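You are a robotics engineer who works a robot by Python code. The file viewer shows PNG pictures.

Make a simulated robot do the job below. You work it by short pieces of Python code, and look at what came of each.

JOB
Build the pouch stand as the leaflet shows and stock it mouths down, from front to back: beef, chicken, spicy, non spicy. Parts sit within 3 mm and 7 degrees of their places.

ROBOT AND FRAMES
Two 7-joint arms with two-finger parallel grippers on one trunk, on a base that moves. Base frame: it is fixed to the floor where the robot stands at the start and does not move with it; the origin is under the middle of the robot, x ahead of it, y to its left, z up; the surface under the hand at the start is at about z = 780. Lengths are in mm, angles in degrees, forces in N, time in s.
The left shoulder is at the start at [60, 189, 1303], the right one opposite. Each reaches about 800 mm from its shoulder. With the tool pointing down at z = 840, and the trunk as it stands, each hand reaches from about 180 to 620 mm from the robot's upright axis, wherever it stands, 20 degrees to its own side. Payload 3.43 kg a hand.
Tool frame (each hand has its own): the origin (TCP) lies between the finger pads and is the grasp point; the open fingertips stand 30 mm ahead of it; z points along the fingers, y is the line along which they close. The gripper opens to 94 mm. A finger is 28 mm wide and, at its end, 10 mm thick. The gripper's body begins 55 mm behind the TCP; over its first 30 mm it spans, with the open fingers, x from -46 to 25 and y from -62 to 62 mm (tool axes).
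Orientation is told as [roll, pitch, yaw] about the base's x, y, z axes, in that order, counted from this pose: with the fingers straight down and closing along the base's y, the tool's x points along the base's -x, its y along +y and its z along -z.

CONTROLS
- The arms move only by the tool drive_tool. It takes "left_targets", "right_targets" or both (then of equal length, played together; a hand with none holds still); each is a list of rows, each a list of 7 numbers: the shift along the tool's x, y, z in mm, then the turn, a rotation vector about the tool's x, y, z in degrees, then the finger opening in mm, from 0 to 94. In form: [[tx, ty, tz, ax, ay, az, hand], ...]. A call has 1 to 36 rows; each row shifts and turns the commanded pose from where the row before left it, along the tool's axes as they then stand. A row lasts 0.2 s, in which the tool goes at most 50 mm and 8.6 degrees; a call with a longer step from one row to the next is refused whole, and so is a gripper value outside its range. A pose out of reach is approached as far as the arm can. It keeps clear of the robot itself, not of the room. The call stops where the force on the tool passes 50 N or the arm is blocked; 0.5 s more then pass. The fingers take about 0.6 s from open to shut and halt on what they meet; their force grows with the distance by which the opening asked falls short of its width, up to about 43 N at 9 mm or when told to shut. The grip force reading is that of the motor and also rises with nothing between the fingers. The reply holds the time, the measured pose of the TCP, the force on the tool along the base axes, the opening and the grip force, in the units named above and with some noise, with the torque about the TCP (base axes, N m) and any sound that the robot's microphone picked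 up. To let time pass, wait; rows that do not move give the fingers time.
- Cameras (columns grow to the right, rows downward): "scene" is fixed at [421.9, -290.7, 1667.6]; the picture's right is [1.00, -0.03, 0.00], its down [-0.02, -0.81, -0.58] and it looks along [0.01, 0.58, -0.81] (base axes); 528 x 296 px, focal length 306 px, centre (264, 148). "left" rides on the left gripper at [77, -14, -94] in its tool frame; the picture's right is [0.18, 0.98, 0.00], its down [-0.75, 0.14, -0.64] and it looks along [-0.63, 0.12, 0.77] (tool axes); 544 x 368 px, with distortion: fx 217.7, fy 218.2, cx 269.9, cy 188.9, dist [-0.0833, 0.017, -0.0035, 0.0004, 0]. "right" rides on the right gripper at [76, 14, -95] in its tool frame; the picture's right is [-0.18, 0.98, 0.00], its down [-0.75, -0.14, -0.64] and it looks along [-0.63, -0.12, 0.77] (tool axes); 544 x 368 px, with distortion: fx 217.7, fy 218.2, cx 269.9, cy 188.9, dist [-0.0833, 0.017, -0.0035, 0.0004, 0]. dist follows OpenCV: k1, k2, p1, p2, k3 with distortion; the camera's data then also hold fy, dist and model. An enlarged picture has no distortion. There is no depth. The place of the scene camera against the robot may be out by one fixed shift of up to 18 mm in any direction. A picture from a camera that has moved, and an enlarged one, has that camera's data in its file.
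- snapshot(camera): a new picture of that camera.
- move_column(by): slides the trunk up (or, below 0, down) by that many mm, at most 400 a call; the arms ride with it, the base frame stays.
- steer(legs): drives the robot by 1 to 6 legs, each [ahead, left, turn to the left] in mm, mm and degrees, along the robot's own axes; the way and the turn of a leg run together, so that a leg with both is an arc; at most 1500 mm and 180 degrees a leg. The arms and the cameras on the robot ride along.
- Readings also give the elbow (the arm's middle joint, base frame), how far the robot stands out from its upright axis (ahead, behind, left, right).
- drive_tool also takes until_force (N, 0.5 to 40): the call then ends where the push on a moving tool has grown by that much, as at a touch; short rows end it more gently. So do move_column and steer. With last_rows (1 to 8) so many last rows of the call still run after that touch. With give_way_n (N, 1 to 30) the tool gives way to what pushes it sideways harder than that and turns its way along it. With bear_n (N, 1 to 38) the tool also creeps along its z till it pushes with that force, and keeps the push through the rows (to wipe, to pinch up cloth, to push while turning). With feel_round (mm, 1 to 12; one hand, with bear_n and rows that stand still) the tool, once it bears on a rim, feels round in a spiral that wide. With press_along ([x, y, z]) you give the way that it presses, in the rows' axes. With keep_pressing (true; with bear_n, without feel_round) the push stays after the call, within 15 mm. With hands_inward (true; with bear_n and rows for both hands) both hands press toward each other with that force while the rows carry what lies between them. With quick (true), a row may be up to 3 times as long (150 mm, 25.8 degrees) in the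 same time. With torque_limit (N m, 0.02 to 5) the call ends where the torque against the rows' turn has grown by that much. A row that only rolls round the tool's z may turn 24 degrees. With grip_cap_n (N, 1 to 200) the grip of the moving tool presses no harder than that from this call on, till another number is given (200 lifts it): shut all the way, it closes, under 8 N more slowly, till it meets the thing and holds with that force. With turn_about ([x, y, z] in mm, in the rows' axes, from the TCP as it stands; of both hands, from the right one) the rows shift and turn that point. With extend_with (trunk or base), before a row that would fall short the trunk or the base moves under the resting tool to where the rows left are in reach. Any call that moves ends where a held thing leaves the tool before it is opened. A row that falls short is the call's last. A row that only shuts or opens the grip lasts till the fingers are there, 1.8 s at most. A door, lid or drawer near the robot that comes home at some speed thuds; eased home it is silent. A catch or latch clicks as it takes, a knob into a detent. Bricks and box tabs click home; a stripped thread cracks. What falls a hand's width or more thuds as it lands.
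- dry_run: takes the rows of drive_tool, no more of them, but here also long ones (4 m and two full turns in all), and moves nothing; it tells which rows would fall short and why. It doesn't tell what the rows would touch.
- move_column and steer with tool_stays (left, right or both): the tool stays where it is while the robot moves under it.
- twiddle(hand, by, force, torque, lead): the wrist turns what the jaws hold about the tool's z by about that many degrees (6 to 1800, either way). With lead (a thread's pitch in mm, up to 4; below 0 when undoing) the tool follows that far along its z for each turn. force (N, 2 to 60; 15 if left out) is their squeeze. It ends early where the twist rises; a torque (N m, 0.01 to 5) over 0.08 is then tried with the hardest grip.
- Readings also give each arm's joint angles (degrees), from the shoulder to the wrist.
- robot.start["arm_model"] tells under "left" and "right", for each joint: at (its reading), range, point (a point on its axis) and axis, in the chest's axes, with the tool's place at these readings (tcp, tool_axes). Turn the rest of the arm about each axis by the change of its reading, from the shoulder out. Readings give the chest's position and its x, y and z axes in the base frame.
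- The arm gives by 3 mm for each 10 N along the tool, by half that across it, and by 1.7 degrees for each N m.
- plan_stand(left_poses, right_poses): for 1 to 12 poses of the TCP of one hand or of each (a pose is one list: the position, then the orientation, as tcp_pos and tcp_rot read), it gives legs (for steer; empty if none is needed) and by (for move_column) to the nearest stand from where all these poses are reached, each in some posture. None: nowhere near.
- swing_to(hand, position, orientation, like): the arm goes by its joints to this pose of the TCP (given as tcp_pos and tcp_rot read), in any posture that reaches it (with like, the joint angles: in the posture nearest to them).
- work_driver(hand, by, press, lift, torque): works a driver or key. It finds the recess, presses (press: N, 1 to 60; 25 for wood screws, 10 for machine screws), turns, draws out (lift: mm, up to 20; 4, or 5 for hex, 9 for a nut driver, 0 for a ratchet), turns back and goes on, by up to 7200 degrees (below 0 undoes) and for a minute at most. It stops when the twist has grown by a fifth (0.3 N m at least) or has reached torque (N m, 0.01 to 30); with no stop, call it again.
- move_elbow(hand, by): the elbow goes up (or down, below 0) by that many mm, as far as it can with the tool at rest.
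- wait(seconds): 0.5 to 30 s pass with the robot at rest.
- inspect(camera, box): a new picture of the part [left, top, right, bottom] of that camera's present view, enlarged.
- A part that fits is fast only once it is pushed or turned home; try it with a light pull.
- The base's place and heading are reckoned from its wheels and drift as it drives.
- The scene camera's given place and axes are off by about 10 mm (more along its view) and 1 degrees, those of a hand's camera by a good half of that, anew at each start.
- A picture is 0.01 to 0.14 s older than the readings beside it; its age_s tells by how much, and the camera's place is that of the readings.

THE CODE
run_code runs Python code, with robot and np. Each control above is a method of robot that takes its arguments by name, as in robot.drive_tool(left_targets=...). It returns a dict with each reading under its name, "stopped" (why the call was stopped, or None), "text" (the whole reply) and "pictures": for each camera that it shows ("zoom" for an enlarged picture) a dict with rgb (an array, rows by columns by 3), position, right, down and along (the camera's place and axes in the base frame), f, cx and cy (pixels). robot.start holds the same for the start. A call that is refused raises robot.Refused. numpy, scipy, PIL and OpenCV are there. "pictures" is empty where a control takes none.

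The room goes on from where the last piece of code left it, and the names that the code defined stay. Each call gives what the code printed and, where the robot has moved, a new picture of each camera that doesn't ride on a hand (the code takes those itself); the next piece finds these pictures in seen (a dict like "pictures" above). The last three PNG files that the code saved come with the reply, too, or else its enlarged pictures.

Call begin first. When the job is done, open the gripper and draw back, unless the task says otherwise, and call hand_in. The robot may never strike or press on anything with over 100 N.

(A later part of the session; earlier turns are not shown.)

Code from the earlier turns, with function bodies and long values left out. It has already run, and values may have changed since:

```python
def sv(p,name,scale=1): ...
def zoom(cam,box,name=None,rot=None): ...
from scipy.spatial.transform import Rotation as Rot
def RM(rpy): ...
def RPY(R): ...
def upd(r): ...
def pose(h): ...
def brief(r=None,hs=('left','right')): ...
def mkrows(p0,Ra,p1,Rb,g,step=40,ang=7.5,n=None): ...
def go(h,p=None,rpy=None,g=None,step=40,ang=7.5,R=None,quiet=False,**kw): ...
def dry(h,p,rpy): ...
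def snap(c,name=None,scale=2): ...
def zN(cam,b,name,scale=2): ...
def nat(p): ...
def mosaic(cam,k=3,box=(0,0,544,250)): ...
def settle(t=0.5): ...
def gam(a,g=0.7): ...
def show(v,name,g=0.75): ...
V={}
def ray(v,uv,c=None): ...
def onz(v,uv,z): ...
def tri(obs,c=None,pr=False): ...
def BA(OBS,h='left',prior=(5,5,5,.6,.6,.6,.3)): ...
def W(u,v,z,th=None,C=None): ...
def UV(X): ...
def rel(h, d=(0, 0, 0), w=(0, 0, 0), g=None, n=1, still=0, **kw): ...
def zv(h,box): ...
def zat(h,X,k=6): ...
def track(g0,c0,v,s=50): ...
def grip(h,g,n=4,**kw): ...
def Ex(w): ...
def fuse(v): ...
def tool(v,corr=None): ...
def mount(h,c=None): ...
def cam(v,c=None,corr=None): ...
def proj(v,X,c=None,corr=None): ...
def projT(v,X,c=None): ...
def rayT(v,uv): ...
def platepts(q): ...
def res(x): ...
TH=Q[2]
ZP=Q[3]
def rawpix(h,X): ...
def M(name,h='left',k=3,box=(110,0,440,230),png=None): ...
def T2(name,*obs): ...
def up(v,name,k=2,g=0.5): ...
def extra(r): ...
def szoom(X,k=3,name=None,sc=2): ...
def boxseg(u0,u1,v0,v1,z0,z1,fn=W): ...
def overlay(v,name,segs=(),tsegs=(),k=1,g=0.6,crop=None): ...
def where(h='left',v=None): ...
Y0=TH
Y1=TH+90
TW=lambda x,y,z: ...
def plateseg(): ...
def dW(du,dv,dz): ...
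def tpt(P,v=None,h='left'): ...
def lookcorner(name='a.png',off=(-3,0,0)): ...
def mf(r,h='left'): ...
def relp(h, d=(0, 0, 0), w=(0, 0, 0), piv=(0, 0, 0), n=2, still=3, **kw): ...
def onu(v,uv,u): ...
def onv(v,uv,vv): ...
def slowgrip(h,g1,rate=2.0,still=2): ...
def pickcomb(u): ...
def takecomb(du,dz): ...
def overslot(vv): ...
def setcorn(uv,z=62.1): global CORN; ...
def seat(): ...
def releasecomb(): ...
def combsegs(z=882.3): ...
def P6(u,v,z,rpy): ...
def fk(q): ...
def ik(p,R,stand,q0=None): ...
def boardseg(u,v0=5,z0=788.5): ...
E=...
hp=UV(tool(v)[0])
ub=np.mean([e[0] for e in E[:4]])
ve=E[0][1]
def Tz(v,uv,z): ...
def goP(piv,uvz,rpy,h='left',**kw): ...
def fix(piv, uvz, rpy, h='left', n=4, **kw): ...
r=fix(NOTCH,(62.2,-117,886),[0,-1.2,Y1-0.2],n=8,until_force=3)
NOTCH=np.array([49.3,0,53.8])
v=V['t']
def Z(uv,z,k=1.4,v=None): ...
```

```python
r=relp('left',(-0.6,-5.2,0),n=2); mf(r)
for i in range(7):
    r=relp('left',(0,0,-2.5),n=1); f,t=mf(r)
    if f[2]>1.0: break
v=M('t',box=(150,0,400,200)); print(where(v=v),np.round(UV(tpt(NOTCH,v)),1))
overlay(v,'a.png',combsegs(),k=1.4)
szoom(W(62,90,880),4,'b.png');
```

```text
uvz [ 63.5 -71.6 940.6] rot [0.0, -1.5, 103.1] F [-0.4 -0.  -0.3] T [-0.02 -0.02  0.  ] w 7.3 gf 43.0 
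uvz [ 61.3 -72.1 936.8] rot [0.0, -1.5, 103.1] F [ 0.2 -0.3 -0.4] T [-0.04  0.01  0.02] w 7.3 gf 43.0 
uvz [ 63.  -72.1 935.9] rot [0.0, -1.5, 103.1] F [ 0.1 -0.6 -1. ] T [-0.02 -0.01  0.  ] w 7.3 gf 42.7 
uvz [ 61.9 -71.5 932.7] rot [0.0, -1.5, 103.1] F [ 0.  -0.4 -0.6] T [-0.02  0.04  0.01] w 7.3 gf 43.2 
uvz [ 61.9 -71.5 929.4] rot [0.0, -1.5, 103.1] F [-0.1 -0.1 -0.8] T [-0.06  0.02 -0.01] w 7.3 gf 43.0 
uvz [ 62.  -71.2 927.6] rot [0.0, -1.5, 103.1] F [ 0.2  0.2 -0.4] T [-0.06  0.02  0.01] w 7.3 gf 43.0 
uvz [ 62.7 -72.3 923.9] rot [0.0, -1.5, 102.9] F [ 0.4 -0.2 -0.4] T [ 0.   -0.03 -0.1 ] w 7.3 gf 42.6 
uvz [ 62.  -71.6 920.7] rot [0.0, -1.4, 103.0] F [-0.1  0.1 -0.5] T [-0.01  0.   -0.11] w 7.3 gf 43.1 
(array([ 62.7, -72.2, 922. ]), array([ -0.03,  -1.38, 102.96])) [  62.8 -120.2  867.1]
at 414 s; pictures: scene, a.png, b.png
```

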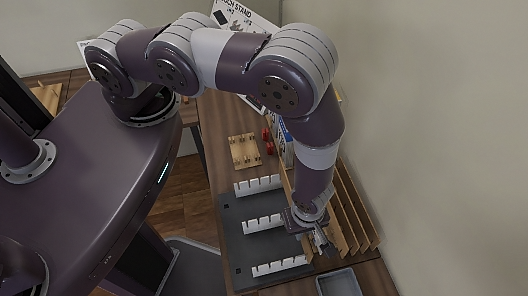

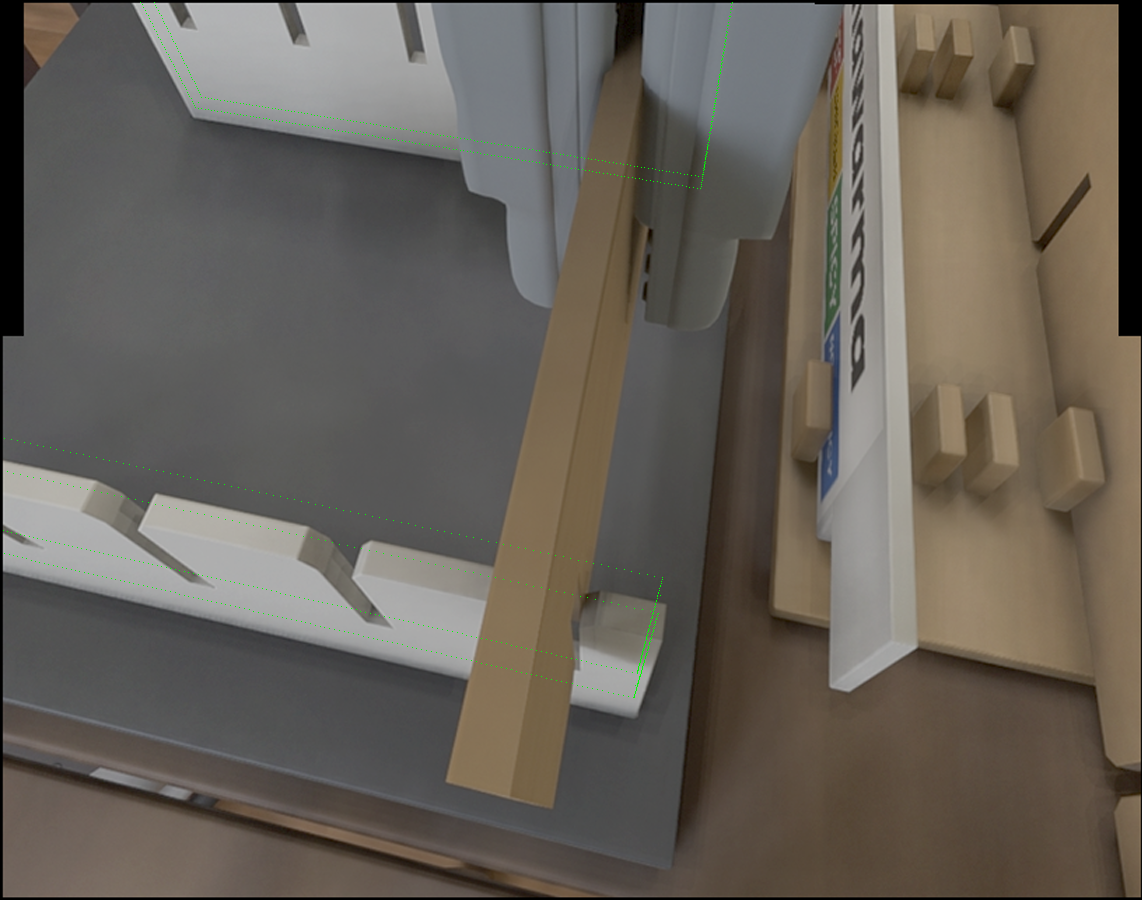

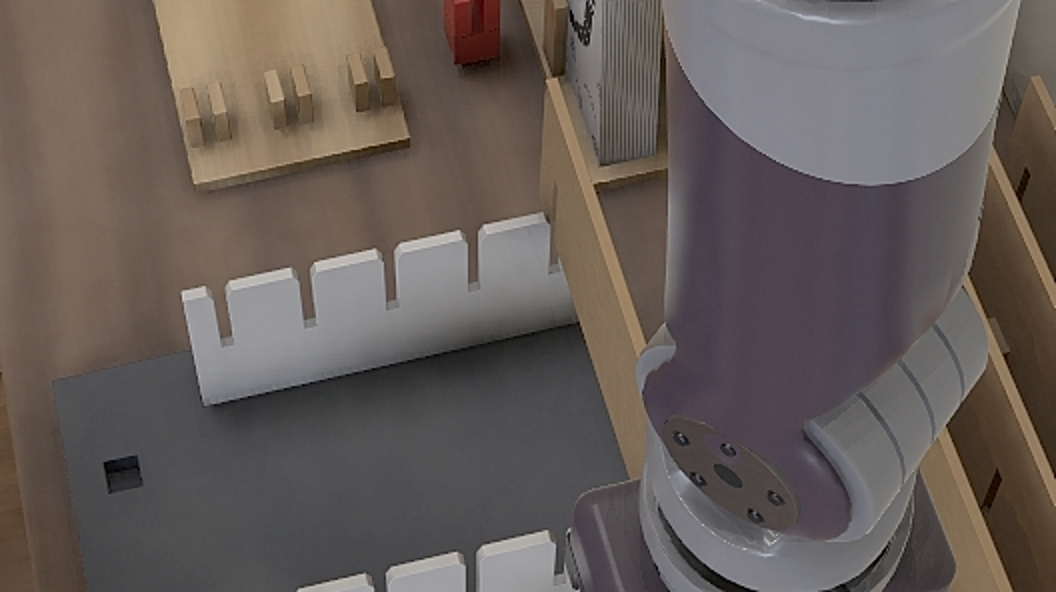

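```python
print('top end',Z((665,605),882.3),Z((662,643),882.3),'base end',Z((636,717),ZP),'mid base',Z((193,118),ZP),Z((460,160),ZP))
vc=(Z((665,605),882.3)[1]+Z((662,643),882.3)[1])/2; dv=vc+0.3-UV(tpt(NOTCH,V['t']))[1]; print(dv)
r=relp('left',(0,np.clip(dv,-1.5,1.5),-8),(0,0,-0.2),NOTCH,n=4); f,t=mf(r)
r=relp('left',(0,0,-10),(-1.0,0,0),NOTCH,n=5,until_force=3); f,t=mf(r)
for i in range(8):
    if f[2]>1.0: break
    r=relp('left',(0,0,-2.0),n=1); f,t=mf(r)
v=M('t',box=(150,0,400,200)); print(where(v=v),np.round(UV(tpt(NOTCH,v)),1))
overlay(v,'a.png',combsegs(),k=1.4)
```

```text
top end [  75.2 -118.   882.3] [  75.4 -122.1  882.3] base end [  75.4 -121.9  802.4] mid base [-73.4  -5.7 802.4] [  6.9  -5.3 802.4]
0.4474473343893379
uvz [ 61.6 -71.7 914.8] rot [0.0, -1.3, 102.9] F [ 0.3 -0.3 -0.8] T [-0.01 -0.01 -0.07] w 7.3 gf 43.1 
uvz [ 61.4 -70.2 903.4] rot [-0.1, -0.5, 102.7] F [ 0.1 -0.2 -0.6] T [-0.04 -0.03 -0.06] w 7.3 gf 43.0 
uvz [ 62.5 -70.  901.1] rot [-0.1, -0.5, 102.8] F [ 0.1 -0.2 -1. ] T [-0.02  0.01 -0.01] w 7.3 gf 43.0 
uvz [ 63.1 -69.  899.1] rot [-0.1, -0.5, 102.7] F [ 0.2 -0.1 -0.7] T [-0.05 -0.01 -0.05] w 7.3 gf 43.5 
uvz [ 62.4 -71.  897.5] rot [-0.2, -0.5, 102.6] F [ 0.5  0.1 -0.6] T [-0.03 -0.   -0.09] w 7.3 gf 43.3 
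uvz [ 61.9 -69.9 896.1] rot [-0.2, -0.4, 102.8] F [ 0.1  0.6 -0.5] T [-0.04 -0.   -0.04] w 7.3 gf 42.9 
uvz [ 61.4 -69.8 893.2] rot [-0.2, -0.4, 102.7] F [ 0.1 -0.2 -0.7] T [-0.06  0.02 -0.01] w 7.3 gf 43.4 
uvz [ 62.8 -71.3 893. ] rot [0.2, -0.8, 102.9] F [-0.2  0.   1. ] T [ 0.18 -0.01  0.03] w 7.3 gf 42.7 
uvz [ 63.4 -70.1 891.3] rot [0.2, -1.2, 102.9] F [-0.6 -0.4  2.9] T [0.54 0.04 0.06] w 7.3 gf 43.5 
(array([ 62.8, -70.3, 891.2]), array([  0.29,  -1.17, 102.83])) [  62.4 -118.5  836.4]
at 424 s; pictures: scene, a.png
```

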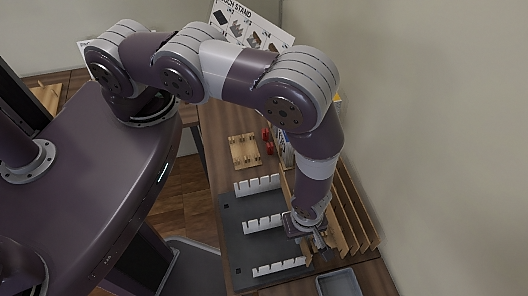

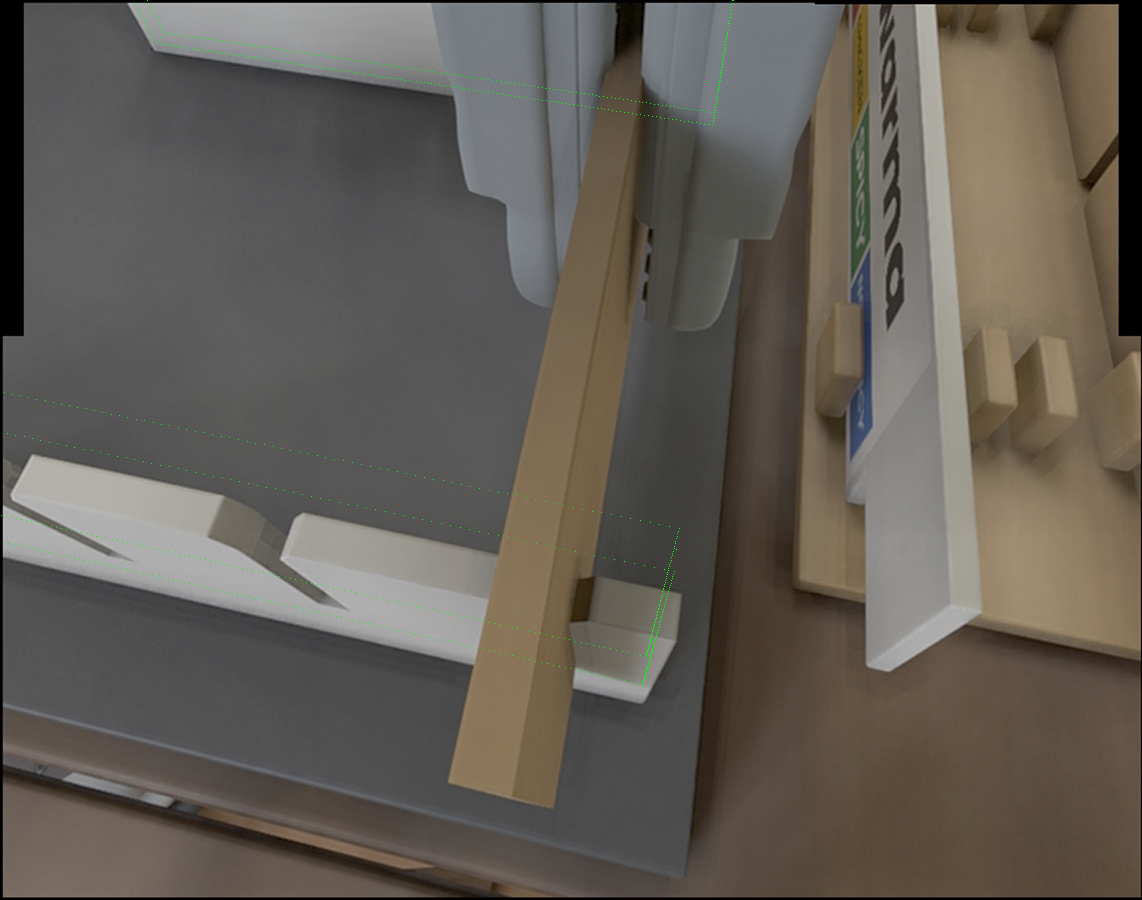

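```python
r=relp('left',(0,0,3.0),n=2); mf(r)
ps=szoom(W(62,90,880),4,'b.png')
def sview(p):
    R=np.c_[p['right'],p['down'],p['along']]; U,_,Vt=np.linalg.svd(R)
    return dict(pos=np.array(p['position']),R=U@Vt,f=p['f'],cx=p['cx'],cy=p['cy'],rgb=p['rgb'])
def sproj(s,X):
    Y=(np.asarray(X,float)-s['pos'])@s['R']; return np.stack([s['cx']+s['f']*Y[...,0]/Y[...,2],s['cy']+s['f']*Y[...,1]/Y[...,2]],-1)
sv_=sview(ps)
for n,X in [('base',W(-74.5,115,ZP)),('top',W(-74.5,115,882.3)),('top lean+5',W(-74.5,120,882.3)),('hole',W(-109,94.5,ZP))]: print(n,np.round(2*sproj(sv_,X),1))
```

```text
uvz [ 63.  -71.  893.6] rot [0.1, -0.5, 102.9] F [0.  0.5 0.3] T [ 0.26  0.02 -0.03] w 7.3 gf 42.9 
base [168.1 417.6]
top [149.3 318.8]
top lean+5 [146.8 307. ]
hole [ 89.3 485.5]
at 425 s; pictures: scene, b.png
```

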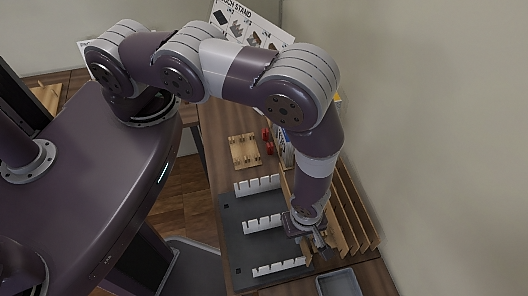

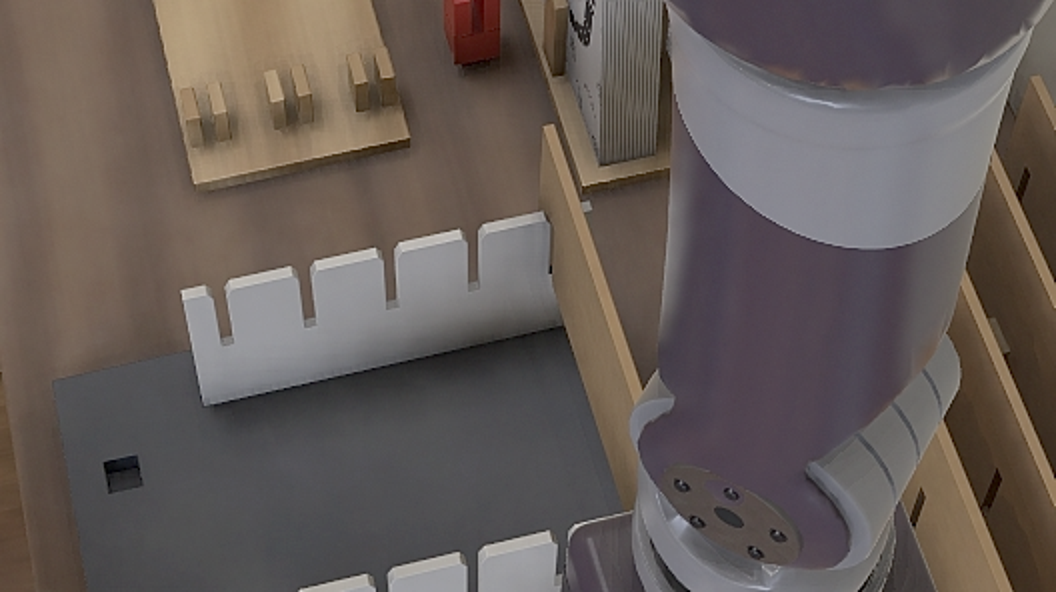

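```python
r=relp('left',(0,0,1.5),n=1); mf(r)
r=relp('left',(0,2.5,0),n=2); f,t=mf(r)
for i in range(6):
    r=relp('left',(0,0,-2.0),n=1); f,t=mf(r)
    if f[2]>1.5: break
ps=szoom(W(62,90,880),4,'b.png')
v=M('t',box=(150,0,400,200)); print(where(v=v),np.round(UV(tpt(NOTCH,v)),1))
overlay(v,'a.png',combsegs(),k=1)
```

```text
uvz [ 61.4 -69.3 894. ] rot [0.0, -0.3, 102.8] F [ 0.   0.1 -0.8] T [-0.04  0.03 -0.02] w 7.3 gf 42.3 
uvz [ 62.6 -67.4 894.3] rot [0.1, -0.3, 102.8] F [-0.3  0.  -0.7] T [-0.03 -0.01 -0.03] w 7.3 gf 43.0 
uvz [ 62.6 -66.6 894. ] rot [0.0, -0.2, 102.8] F [-0.1  0.1 -0.8] T [-0.04 -0.03 -0.01] w 7.3 gf 42.3 
uvz [ 62.7 -66.2 891.2] rot [0.1, -0.2, 102.7] F [ 0.2  0.1 -0.5] T [-0.02 -0.02 -0.04] w 7.3 gf 43.0 
uvz [ 62.5 -66.8 887.6] rot [0.1, -0.2, 102.8] F [-0.1  0.  -0.8] T [-0.06 -0.02  0.01] w 7.3 gf 43.2 
uvz [ 62.4 -68.6 886.7] rot [0.1, -0.2, 102.7] F [ 0.1 -0.1 -0.7] T [-0.06  0.04 -0.05] w 7.3 gf 43.1 
uvz [ 62.2 -67.2 884. ] rot [0.1, -0.3, 102.7] F [ 0.7 -0.1 -0.8] T [ 0.   -0.04 -0.09] w 7.3 gf 42.4 
uvz [ 62.6 -68.  882.4] rot [0.0, -0.2, 102.7] F [ 0.2 -0.2 -0.8] T [-0.05 -0.01 -0.02] w 7.3 gf 43.3 
(array([ 62.3, -68.5, 881.8]), array([  0.06,  -0.24, 102.73])) [  62.  -117.5  827.8]
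at 433 s; pictures: scene, b.png, a.png
```

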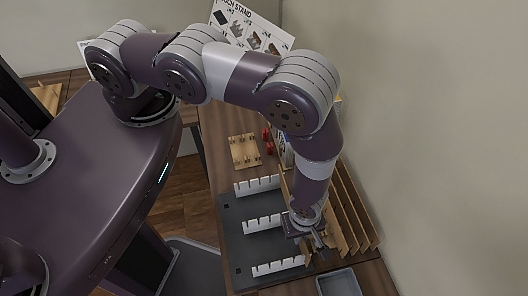

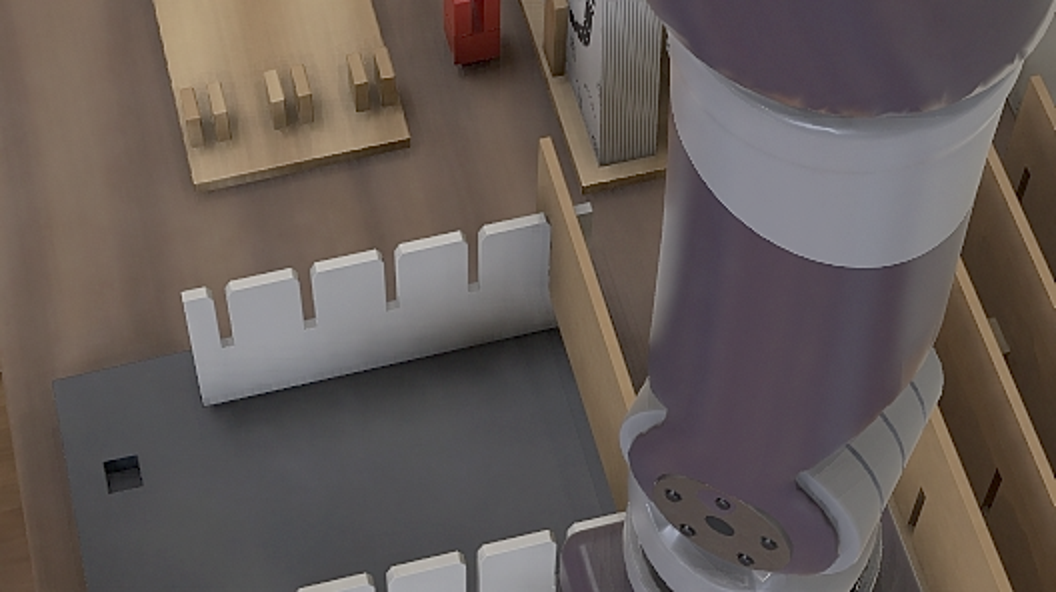

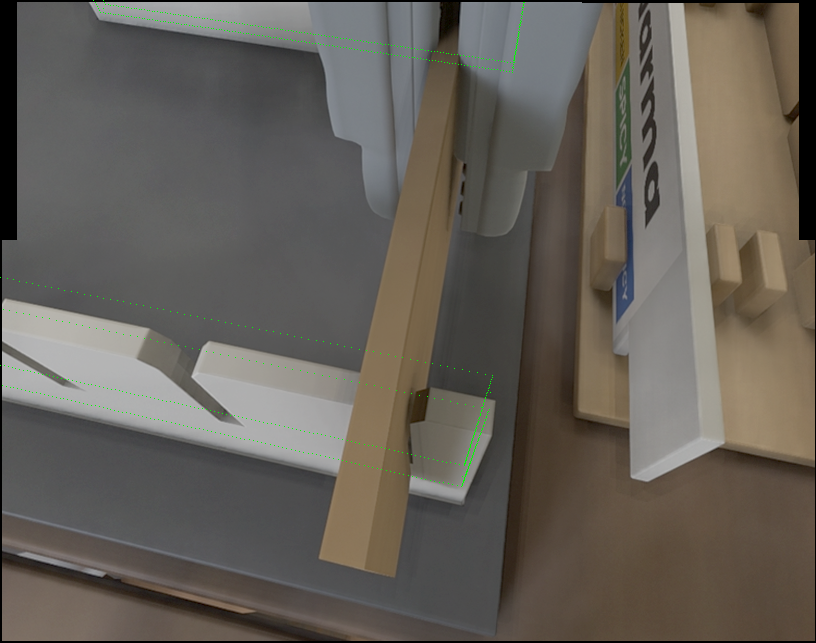

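```python
r=relp('left',(0,0,-19),(-0.15,0,0),NOTCH,n=10,until_force=3); f,t=mf(r)
for i in range(9):
    if f[2]>3 or abs(t[0])>0.4: break
    r=relp('left',(0,0,-1.5),n=1); f,t=mf(r)
v=M('t',box=(150,0,400,200)); print(where(v=v),np.round(UV(tpt(NOTCH,v)),1))
overlay(v,'a.png',combsegs(),k=1)
ps=szoom(W(62,90,880),4,'b.png')
```

```text
uvz [ 62.  -68.  863.9] rot [0.1, -0.2, 102.8] F [-0.2 -0.1 -0.6] T [ 0.    0.02 -0.04] w 7.3 gf 43.1 
uvz [ 62.5 -67.1 861.3] rot [0.1, -0.2, 102.8] F [ 0.3 -0.  -0.4] T [-0.03  0.01 -0.02] w 7.3 gf 43.1 
uvz [ 62.5 -67.6 861.4] rot [0.1, -0.2, 102.8] F [ 0.  -0.4 -0.9] T [-0.03 -0.03 -0.01] w 7.3 gf 43.0 
uvz [ 62.8 -67.5 858.5] rot [0.1, -0.3, 102.7] F [ 0.2 -0.1 -0.5] T [-0.08 -0.02 -0.08] w 7.3 gf 42.9 
uvz [ 62.5 -67.7 858. ] rot [0.0, -0.1, 102.7] F [ 1.2 -0.3  1.4] T [-0.08  0.04 -0.08] w 7.3 gf 42.4 
uvz [ 62.4 -67.4 857.8] rot [-0.1, 0.0, 102.7] F [ 3.  -0.1  4.8] T [-0.25  0.02 -0.1 ] w 7.3 gf 42.9 
(array([ 61.9, -67.5, 857.7]), array([ -0.15,   0.01, 102.67])) [  61.8 -116.8  803.9]
at 441 s; pictures: scene, a.png, b.png
```

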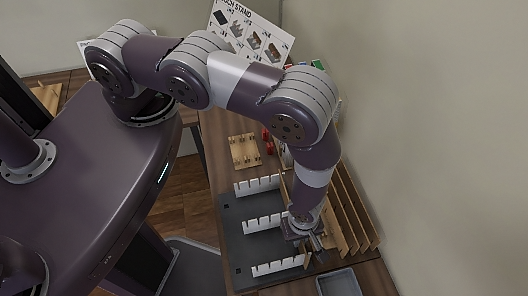

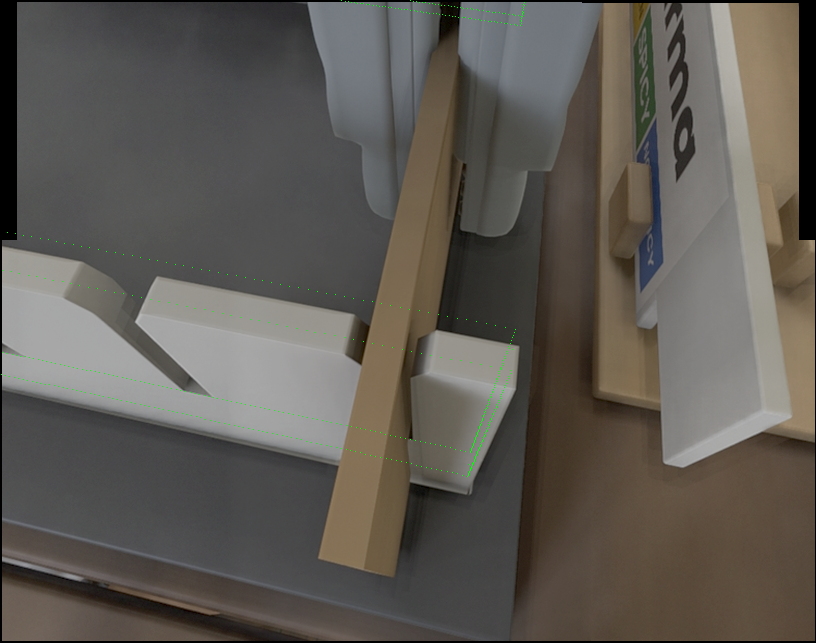

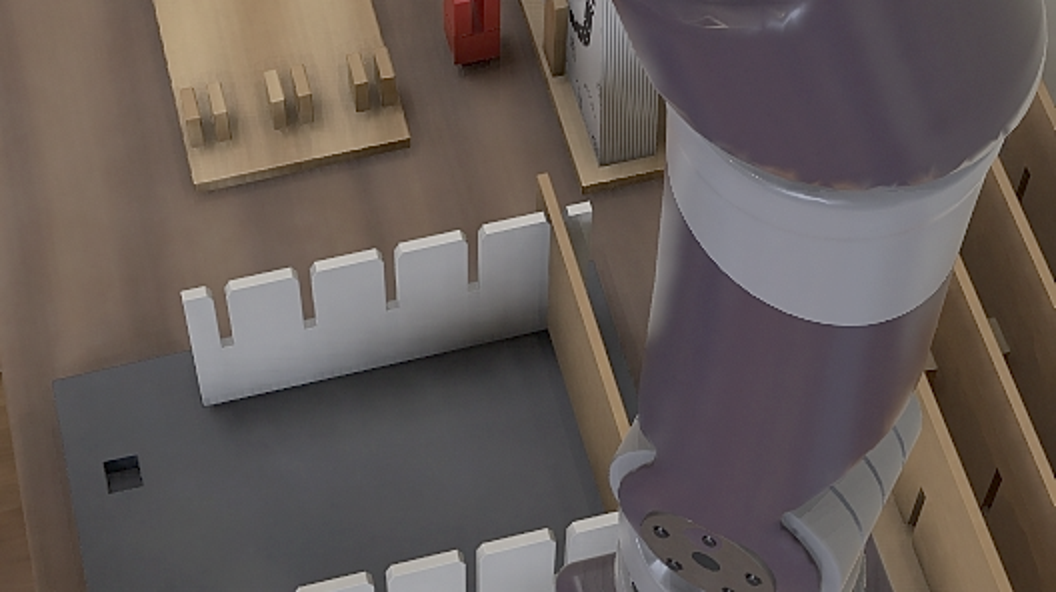

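```python
def releaseboard(up_=1.5):
    r=relp('left',(0,0,up_),n=1); mf(r)
    r=grip('left',15,4); mf(r)
    r=relp('left',(0,0,75),n=8,still=0,until_force=4); assert not r['stopped']
def overboard(u):
    go('left',W(u,-61,945),[0,0,Y1],g=16,quiet=True)
    go('left',W(u,-61,905),[0,0,Y1],until_force=5,quiet=True)
    v=M('t',box=(200,0,350,200),k=4); print(where(v=v))
    overlay(v,'a.png',boxseg(u-2,u+2,-130.3,139.7,866.4,866.4),k=1)
releaseboard()
go('left',W(50,-20,990),[0,0,Y1],quiet=True)
ps=szoom(W(62,20,860),3,'b.png')
overboard(170)
```

```text
uvz [ 62.  -65.5 857.5] rot [-0.1, 0.0, 102.7] F [ 0.8 -0.3  2.4] T [-0.27  0.04 -0.07] w 7.3 gf 42.7 
uvz [ 62.2 -65.8 857. ] rot [-0.1, -0.1, 102.7] F [ 0.3 -0.1  0.9] T [0.   0.02 0.02] w 15.3 gf 0.0 
(array([170.3, -60.9, 904.9]), array([  0.23,   0.17, 103.24]))
at 451 s; pictures: scene, b.png, a.png
```

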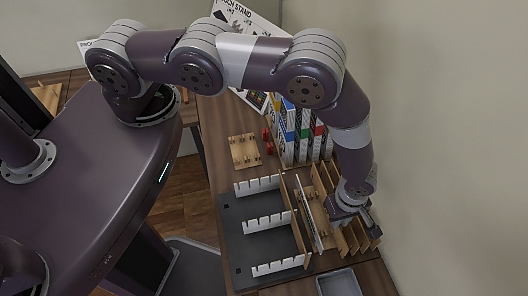

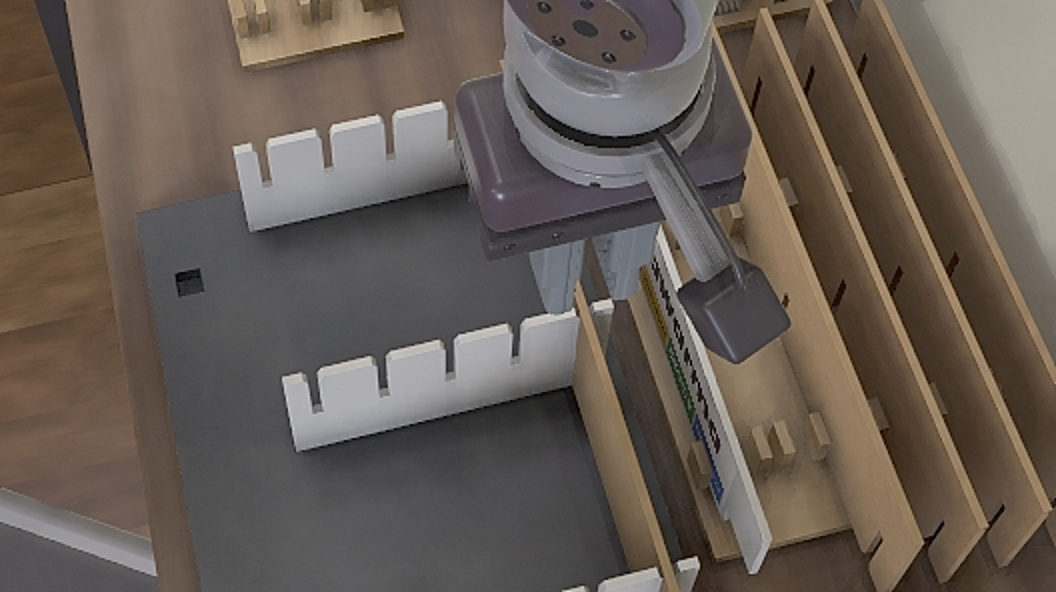

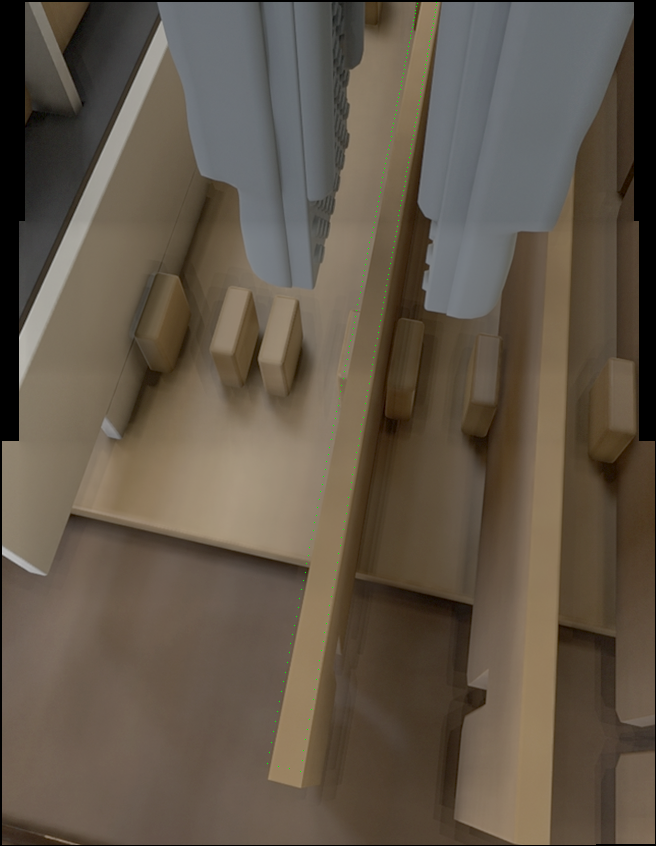

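```python
def takeboard(du,dv,dz):
    r=relp('left',(du,dv,0),(0,0,0),n=1,still=0)
    r=relp('left',(0,0,dz),n=12,still=1,until_force=4); mf(r); assert not r['stopped']
    r=grip('left',0,5); mf(r); assert 6<r['left_gripper_width']<9
    r=rel('left',(0,0,25),n=8,until_force=8); mf(r); assert not r['stopped']
    r=rel('left',(0,0,95),n=5,still=1)
def overnotch(u):
    goP(NOTCH,(u,-118.3,908),[0,-1.0,Y1-0.2],quiet=True)
    r=fix(NOTCH,(u,-118.3,887),[0,-1.0,Y1-0.2],n=8,until_force=3); mf(r)
    v=M('t',box=(150,0,400,200)); print(where(v=v),np.round(UV(tpt(NOTCH,v)),1))
    overlay(v,'a.png',combsegs(),k=1.4)
NOTCH=np.array([50.8,0,53.8])
takeboard(0,-0.5,-62.5); overnotch(31.2)
```

```text
uvz [171.3 -61.7 841.9] rot [0.3, 0.1, 103.3] F [ 0.   0.1 -0.3] T [ 0.02 -0.   -0.02] w 15.3 gf 0.0 
uvz [171.5 -61.4 841.9] rot [0.3, 0.2, 102.9] F [ 0.7 -0.4  0.1] T [-0.02 -0.02 -0.1 ] w 6.9 gf 43.2 
uvz [171.  -60.3 867.6] rot [0.3, 0.3, 103.3] F [-0.2  0.2 -0.6] T [-0.04 -0.03 -0.02] w 6.9 gf 42.8 
uvz [ 30.7 -69.  941.2] rot [0.1, -1.2, 102.9] F [-0.2 -0.3 -0.6] T [-0.02 -0.03  0.  ] w 6.9 gf 43.0 
(array([ 31., -69., 941.]), array([  0.05,  -1.19, 102.91])) [  31.  -118.7  886.1]
at 464 s; pictures: scene, a.png
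```

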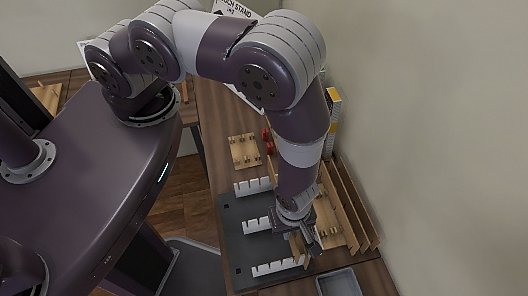

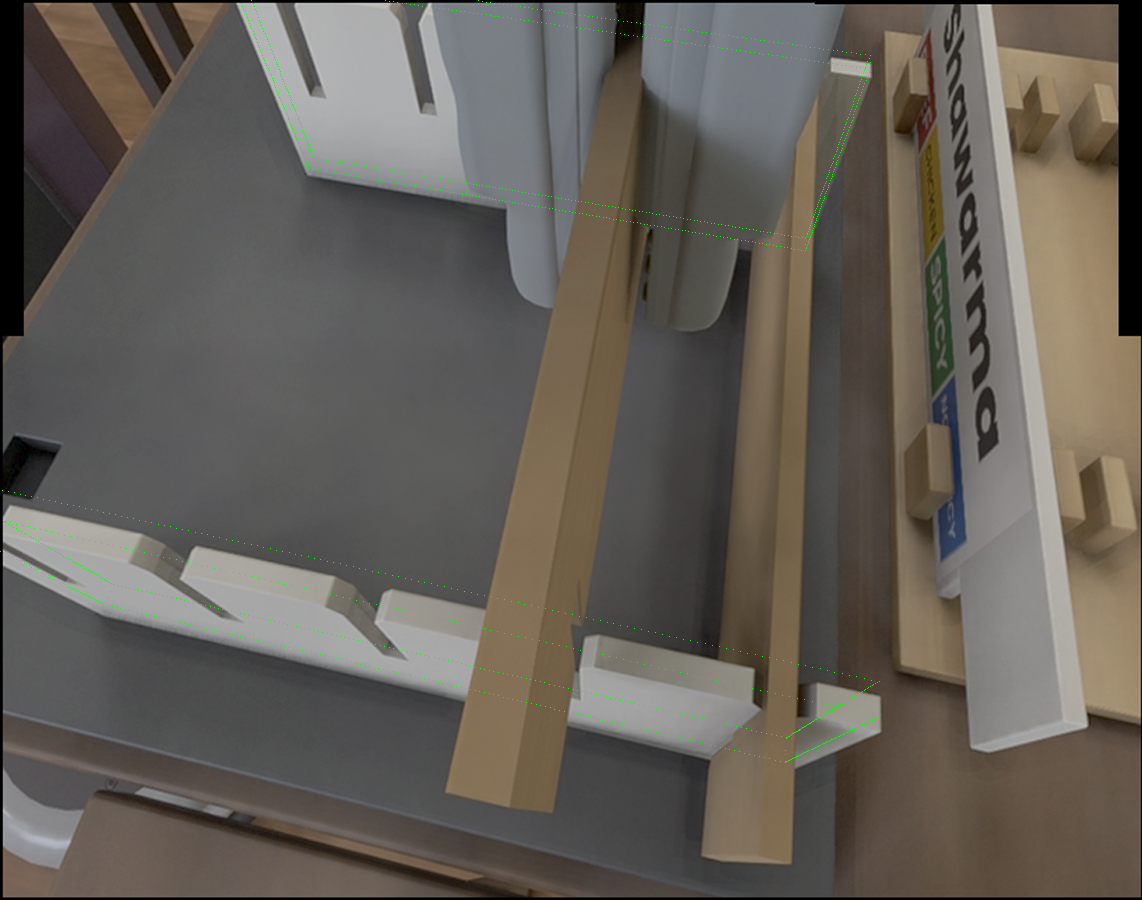

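```python
v=V['t']
xe=Tz(v,np.array((553,812))/1.4,53.8); print(xe, Tz(v,np.array((446,792))/1.4,-24))
NOTCH=np.array([xe[0]-18,0,53.8])
print('seated end',Z((762,862),881.5),Z((791,864),881.5),'held end',np.round(UV(tpt([xe[0],0,53.8],v)),1))
print('tooth',Z((598,635),882.3),Z((754,667),882.3),Z((594,667),882.3),'tooth',Z((196,547),882.3),Z((338,576),882.3),Z((327,606),882.3))
print('mid notch floors',[np.round(UV(onv(v,np.array(uv)/1.4,-3.3)),1).tolist() for uv in [(318,97),(429,113)]])
print('board notch',np.round(UV(tpt(NOTCH,v)),1),'mid',np.round(UV(tpt(NOTCH-[117,0,0],v)),1))
```

```text
[69.05522088 -2.28420424 53.8       ] [ 69.45556142   1.62122505 -24.        ]
seated end [  59.9 -136.8  881.5] [  63.5 -136.3  881.5] held end [  30.9 -137.   885.7]
tooth [  35.3 -116.8  882.3] [  57.3 -116.5  882.3] [  35.4 -120.6  882.3] tooth [ -26.1 -116.8  882.3] [  -3.8 -116.6  882.3] [  -3.9 -120.5  882.3]
mid notch floors [[-61.8, -3.3, 841.9], [-30.8, -3.3, 842.4]]
board notch [  31.  -119.   886.1] mid [ 31.   -2.  888.5]
at 464 s; pictures: none, as the robot has not moved
```

```python
def downsteps(n,dz,fmax=1.0,tmax=0.2,quiet=True):
    for i in range(n):
        r=relp('left',(0,0,-dz),n=1,still=2)
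        f=Ex([0,0,-TH])@np.array(r['left_mean force'] if 'left_mean force' in r else r['left_ft_force']); t=Ex([0,0,-TH])@np.array(r['left_torque'])
        if f[2]>fmax or abs(t[0])>tmax: mf(r); return False
    mf(r); return True
def sinkboard(du,dv,lev=0.9):
    r=relp('left',(du,dv,-1),n=1)
    if not downsteps(7,2.5): return 'hit top'
    r=relp('left',(0,0,-20),(-lev,0,0),NOTCH,n=10,until_force=3); mf(r)
    if r['stopped']: return 'hit mid'
    if not downsteps(6,2.2): return 'hit floor'
    r=relp('left',(0,0,-26),n=13,until_force=3); mf(r)
    if r['stopped']: return 'hit low'
    downsteps(10,1.5,2.5,0.35); return 'seated?'
print(sinkboard(0,0.4))
v=M('t',box=(150,0,400,200)); print(where(v=v),np.round(UV(tpt(NOTCH,v)),1))
overlay(v,'a.png',combsegs(),k=1)
```

```text
uvz [ 30.9 -68.5 923.4] rot [0.1, -1.2, 102.9] F [-0.1  0.2 -0.5] T [-0.06 -0.01  0.03] w 6.9 gf 42.7 
uvz [ 31.6 -68.1 902.8] rot [-0.1, 0.0, 102.8] F [ 0.  -0.1 -0.6] T [-0.   -0.02 -0.03] w 6.9 gf 43.0 
uvz [ 31.  -66.2 888. ] rot [-0.1, -0.2, 102.7] F [ 0.   0.6 -0.9] T [ 0.02 -0.03 -0.05] w 6.9 gf 42.9 
uvz [ 30.8 -67.5 863. ] rot [-0.1, -0.1, 102.7] F [ 0.2  0.1 -0.3] T [-0.   -0.02 -0.07] w 6.9 gf 42.8 
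uvz [ 31.6 -68.  859.1] rot [-0.2, 0.3, 102.7] F [1.1 0.9 8. ] T [-0.11  0.01 -0.08] w 6.9 gf 43.4 
seated?
(array([ 31.4, -68. , 858.2]), array([ -0.22,   0.2 , 102.7 ])) [  31.4 -119.2  804.6]
at 485 s; pictures: scene, a.png
```

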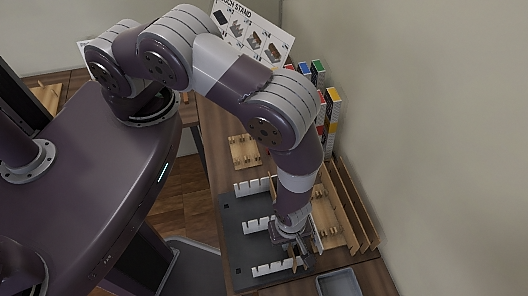

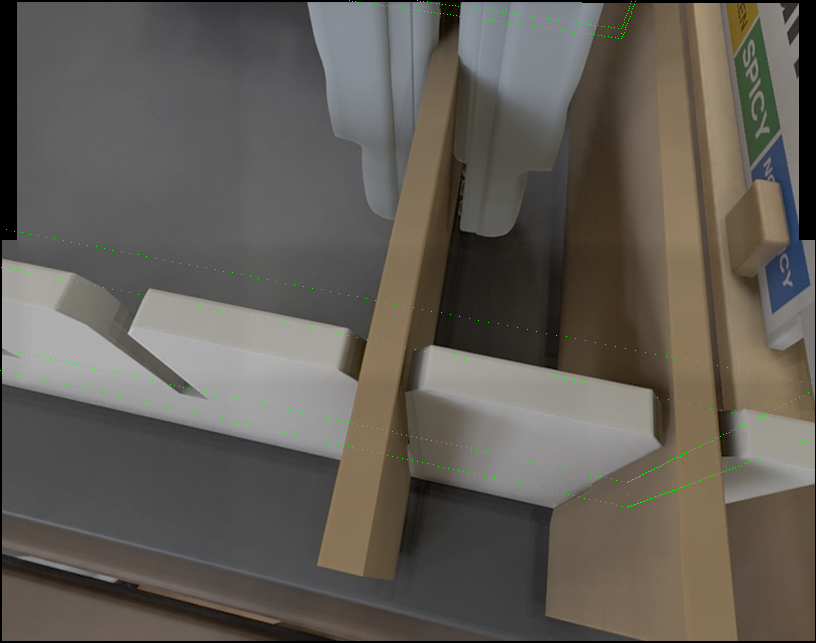

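```python
releaseboard(2.5)
overboard(199)
```

```text
uvz [ 31.9 -68.2 859.4] rot [-0.1, -0.1, 102.8] F [-0.2  1.   1.4] T [-0.06  0.04  0.  ] w 6.9 gf 42.9 
uvz [ 30.1 -68.7 858.5] rot [-0.1, -0.2, 102.8] F [ 0.1  0.1 -0. ] T [-0.01 -0.01  0.  ] w 15.4 gf 0.1 
(array([198.7, -61.3, 906.4]), array([  0.12,   0.33, 103.26]))
at 494 s; pictures: scene, a.png
```

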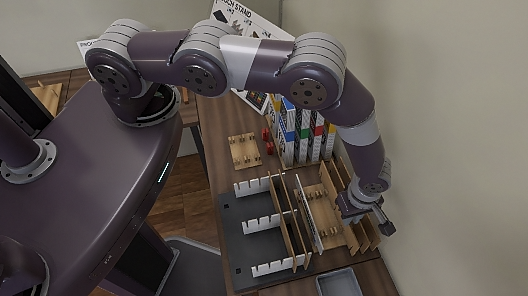

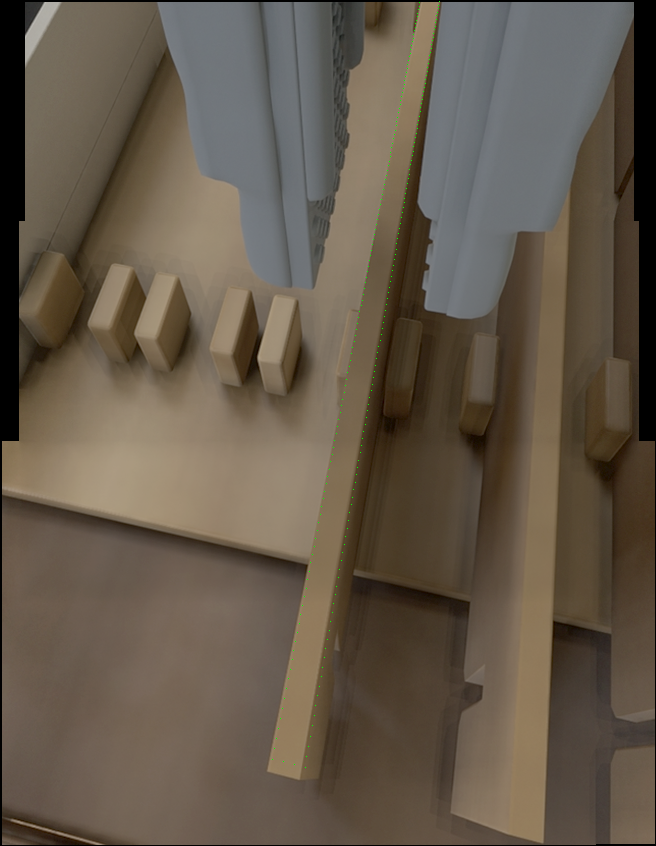

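```python
takeboard(0,-0.3,-63.5); overnotch(0.2)
```

```text
uvz [200.6 -61.9 842.8] rot [0.2, 0.2, 103.3] F [-0.4 -0.1  0.4] T [-0.   -0.01 -0.01] w 15.4 gf 0.0 
uvz [200.6 -62.1 842.9] rot [0.1, 0.2, 102.9] F [ 0.6 -0.1  0.2] T [-0.06 -0.03 -0.12] w 7.1 gf 43.1 
uvz [199.4 -63.3 867.2] rot [0.1, 0.1, 103.0] F [-0.6 -0.4 -0.6] T [-0.03 -0.01  0.01] w 7.1 gf 43.2 
uvz [  0.3 -68.6 942.2] rot [0.1, -1.3, 102.7] F [ 0.2 -0.  -0.7] T [-0.02  0.03  0.03] w 7.1 gf 42.8 
(array([  0.2, -69.6, 942. ]), array([  0.02,  -1.33, 102.66])) [  -0.  -119.4  887. ]
at 507 s; pictures: scene, a.png
```

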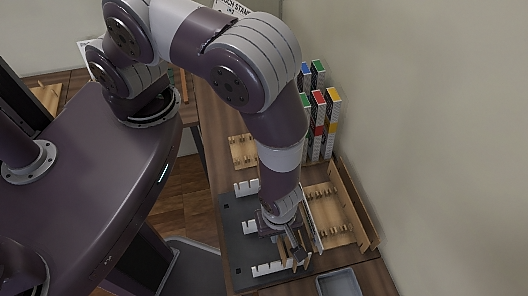

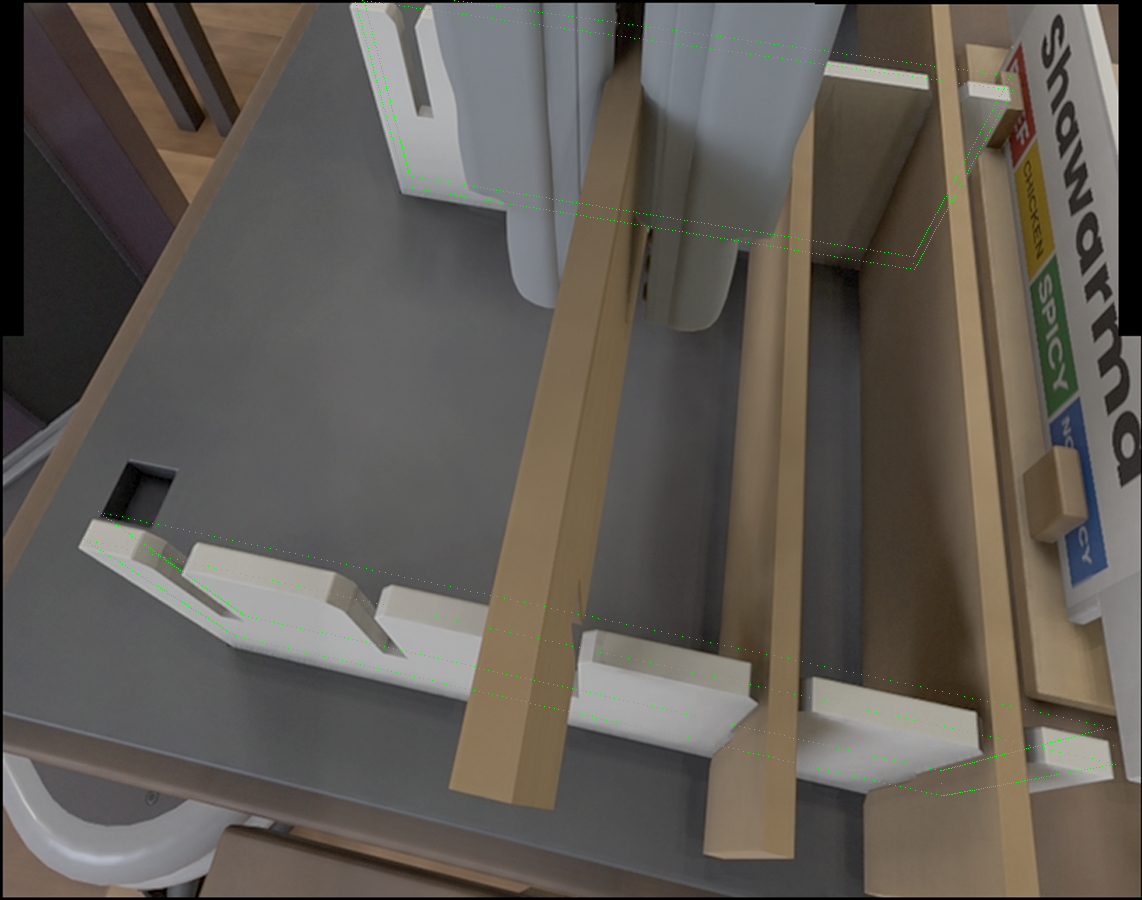

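```python
def offs(held,seat,t0,t1):
    global NOTCH
    v=V['t']; xe=Tz(v,np.array(held)/1.4,53.8); NOTCH=np.array([xe[0]-18,0,53.8])
    he=UV(tpt([xe[0],0,53.8],v)); se=Z(seat,881.5); a,b=Z(t0,882.3),Z(t1,882.3)
    du=(a[0]+b[0])/2-15.3-UV(tpt(NOTCH,v))[0]; dv=(se[1]-he[1]+(a[1]+b[1])/2-1.95-UV(tpt(NOTCH,v))[1])/2
    print('xe',np.round(xe,1),'du,dv',round(du,2),round(dv,2)); return du,dv
du,dv=offs((555,808),(780,858),(596,631),(750,663))
print(sinkboard(du,dv,1.0))
v=M('t',box=(150,0,400,200)); print(where(v=v),np.round(UV(tpt(NOTCH,v)),1))
overlay(v,'a.png',k=1)
```

```text
xe [68.6 -2.4 53.8] du,dv -0.37 0.45
uvz [  0.2 -68.8 923.6] rot [0.0, -1.3, 102.6] F [ 0.4 -0.  -0.6] T [-0.05 -0.01 -0.03] w 7.1 gf 43.0 
uvz [ -0.4 -67.8 902.8] rot [-0.2, -0.3, 103.1] F [ 0.1  0.2 -0.6] T [-0.06  0.    0.01] w 7.1 gf 43.2 
uvz [  0.4 -68.1 889.9] rot [-0.2, -0.3, 102.7] F [ 0.7  0.1 -0.2] T [ 0.04 -0.01 -0.18] w 7.1 gf 43.1 
uvz [  0.9 -66.2 864.4] rot [-0.2, -0.3, 102.9] F [ 0.8  0.2 -0.4] T [-0.07  0.01 -0.06] w 7.1 gf 42.8 
uvz [ -0.6 -67.5 859.6] rot [-0.1, 0.0, 102.9] F [-1.1  0.2  3.2] T [-0.2   0.03 -0.13] w 7.1 gf 42.9 
seated?
(array([ -0.1, -67.7, 859.4]), array([ -0.11,   0.05, 102.91])) [  -0.  -118.4  805.6]
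at 527 s; pictures: scene, a.png
```

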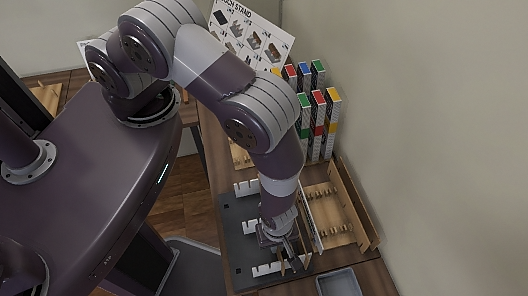

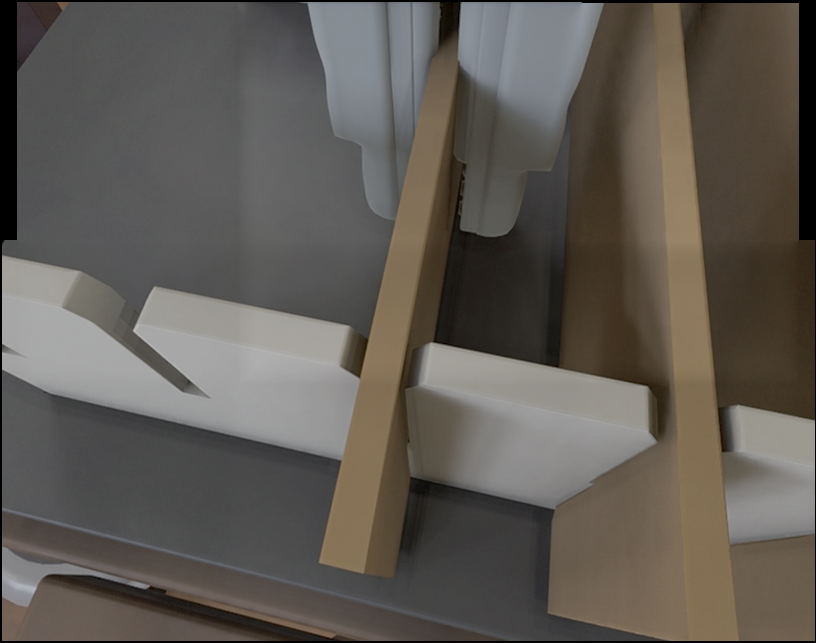

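```python
releaseboard(1.5)
go('left',W(100,-60,980),[0,0,Y1-45],quiet=True)
go('left',W(200,-60,980),[0,-40,Y0],g=0)
go('left',W(238,-60,980),[0,-40,Y0],until_force=3)
r=relp('left',(30,0,0),n=30,still=0,until_force=2); mf(r)
for i in range(5):
    r=relp('left',(0.7,0,0),n=1); f,t=mf(r)
    if f[0]<-2: break
v=zat('left',tpt([0,0,30]),3); up(v,'a.png',1,0.7)
print('tip',np.round(UV(tpt([-13.6,0,30],v)),1))
r=relp('left',(-50,0,0),n=4,still=0); mf(r)
```

```text
uvz [ -0.7 -67.4 859.9] rot [-0.2, -0.1, 102.9] F [ 1.2 -0.1  0.2] T [-0.05 -0.02  0.02] w 7.1 gf 42.7 
uvz [  1.9 -68.2 858.5] rot [-0.1, -0.2, 103.0] F [ 0.2  0.  -0.1] T [0.02 0.02 0.01] w 15.4 gf 0.0 
left [639.3  28.1 981.2] [  0.  -39.8  13.5] F [-0.5, 0.2, 0.1] T [0.0, -0.02, 0.01] w 0.3 gf 29.8
left [676.1  35.7 979.3] [  0.2 -40.3  12.4] F [-0.4, 0.1, 0.6] T [0.02, 0.0, -0.01] w 0.3 gf 29.8
uvz [252.8 -60.3 980. ] rot [0.2, -40.3, 12.4] F [ 0.1 -0.2 -0.1] T [ 0.    0.   -0.02] w 0.3 gf 29.9 STOP stopped in row 19 (left hand): the force on the tool changed by as muc
uvz [253.1 -60.5 980. ] rot [0.2, -40.2, 12.4] F [-1.6  0.  -0.5] T [ 0.    0.05 -0.02] w 0.3 gf 30.4 
uvz [253.1 -60.5 980. ] rot [0.3, -40.0, 12.4] F [-4.4  0.9 -0.3] T [0.01 0.05 0.01] w 0.3 gf 30.3 
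tip [282.2 -60.8 966.2]
uvz [204.1 -60.2 978.8] rot [0.2, -40.5, 12.3] F [ 0.   0.  -0.1] T [0.02 0.04 0.  ] w 0.3 gf 29.9
at 545 s; pictures: scene, a.png
```

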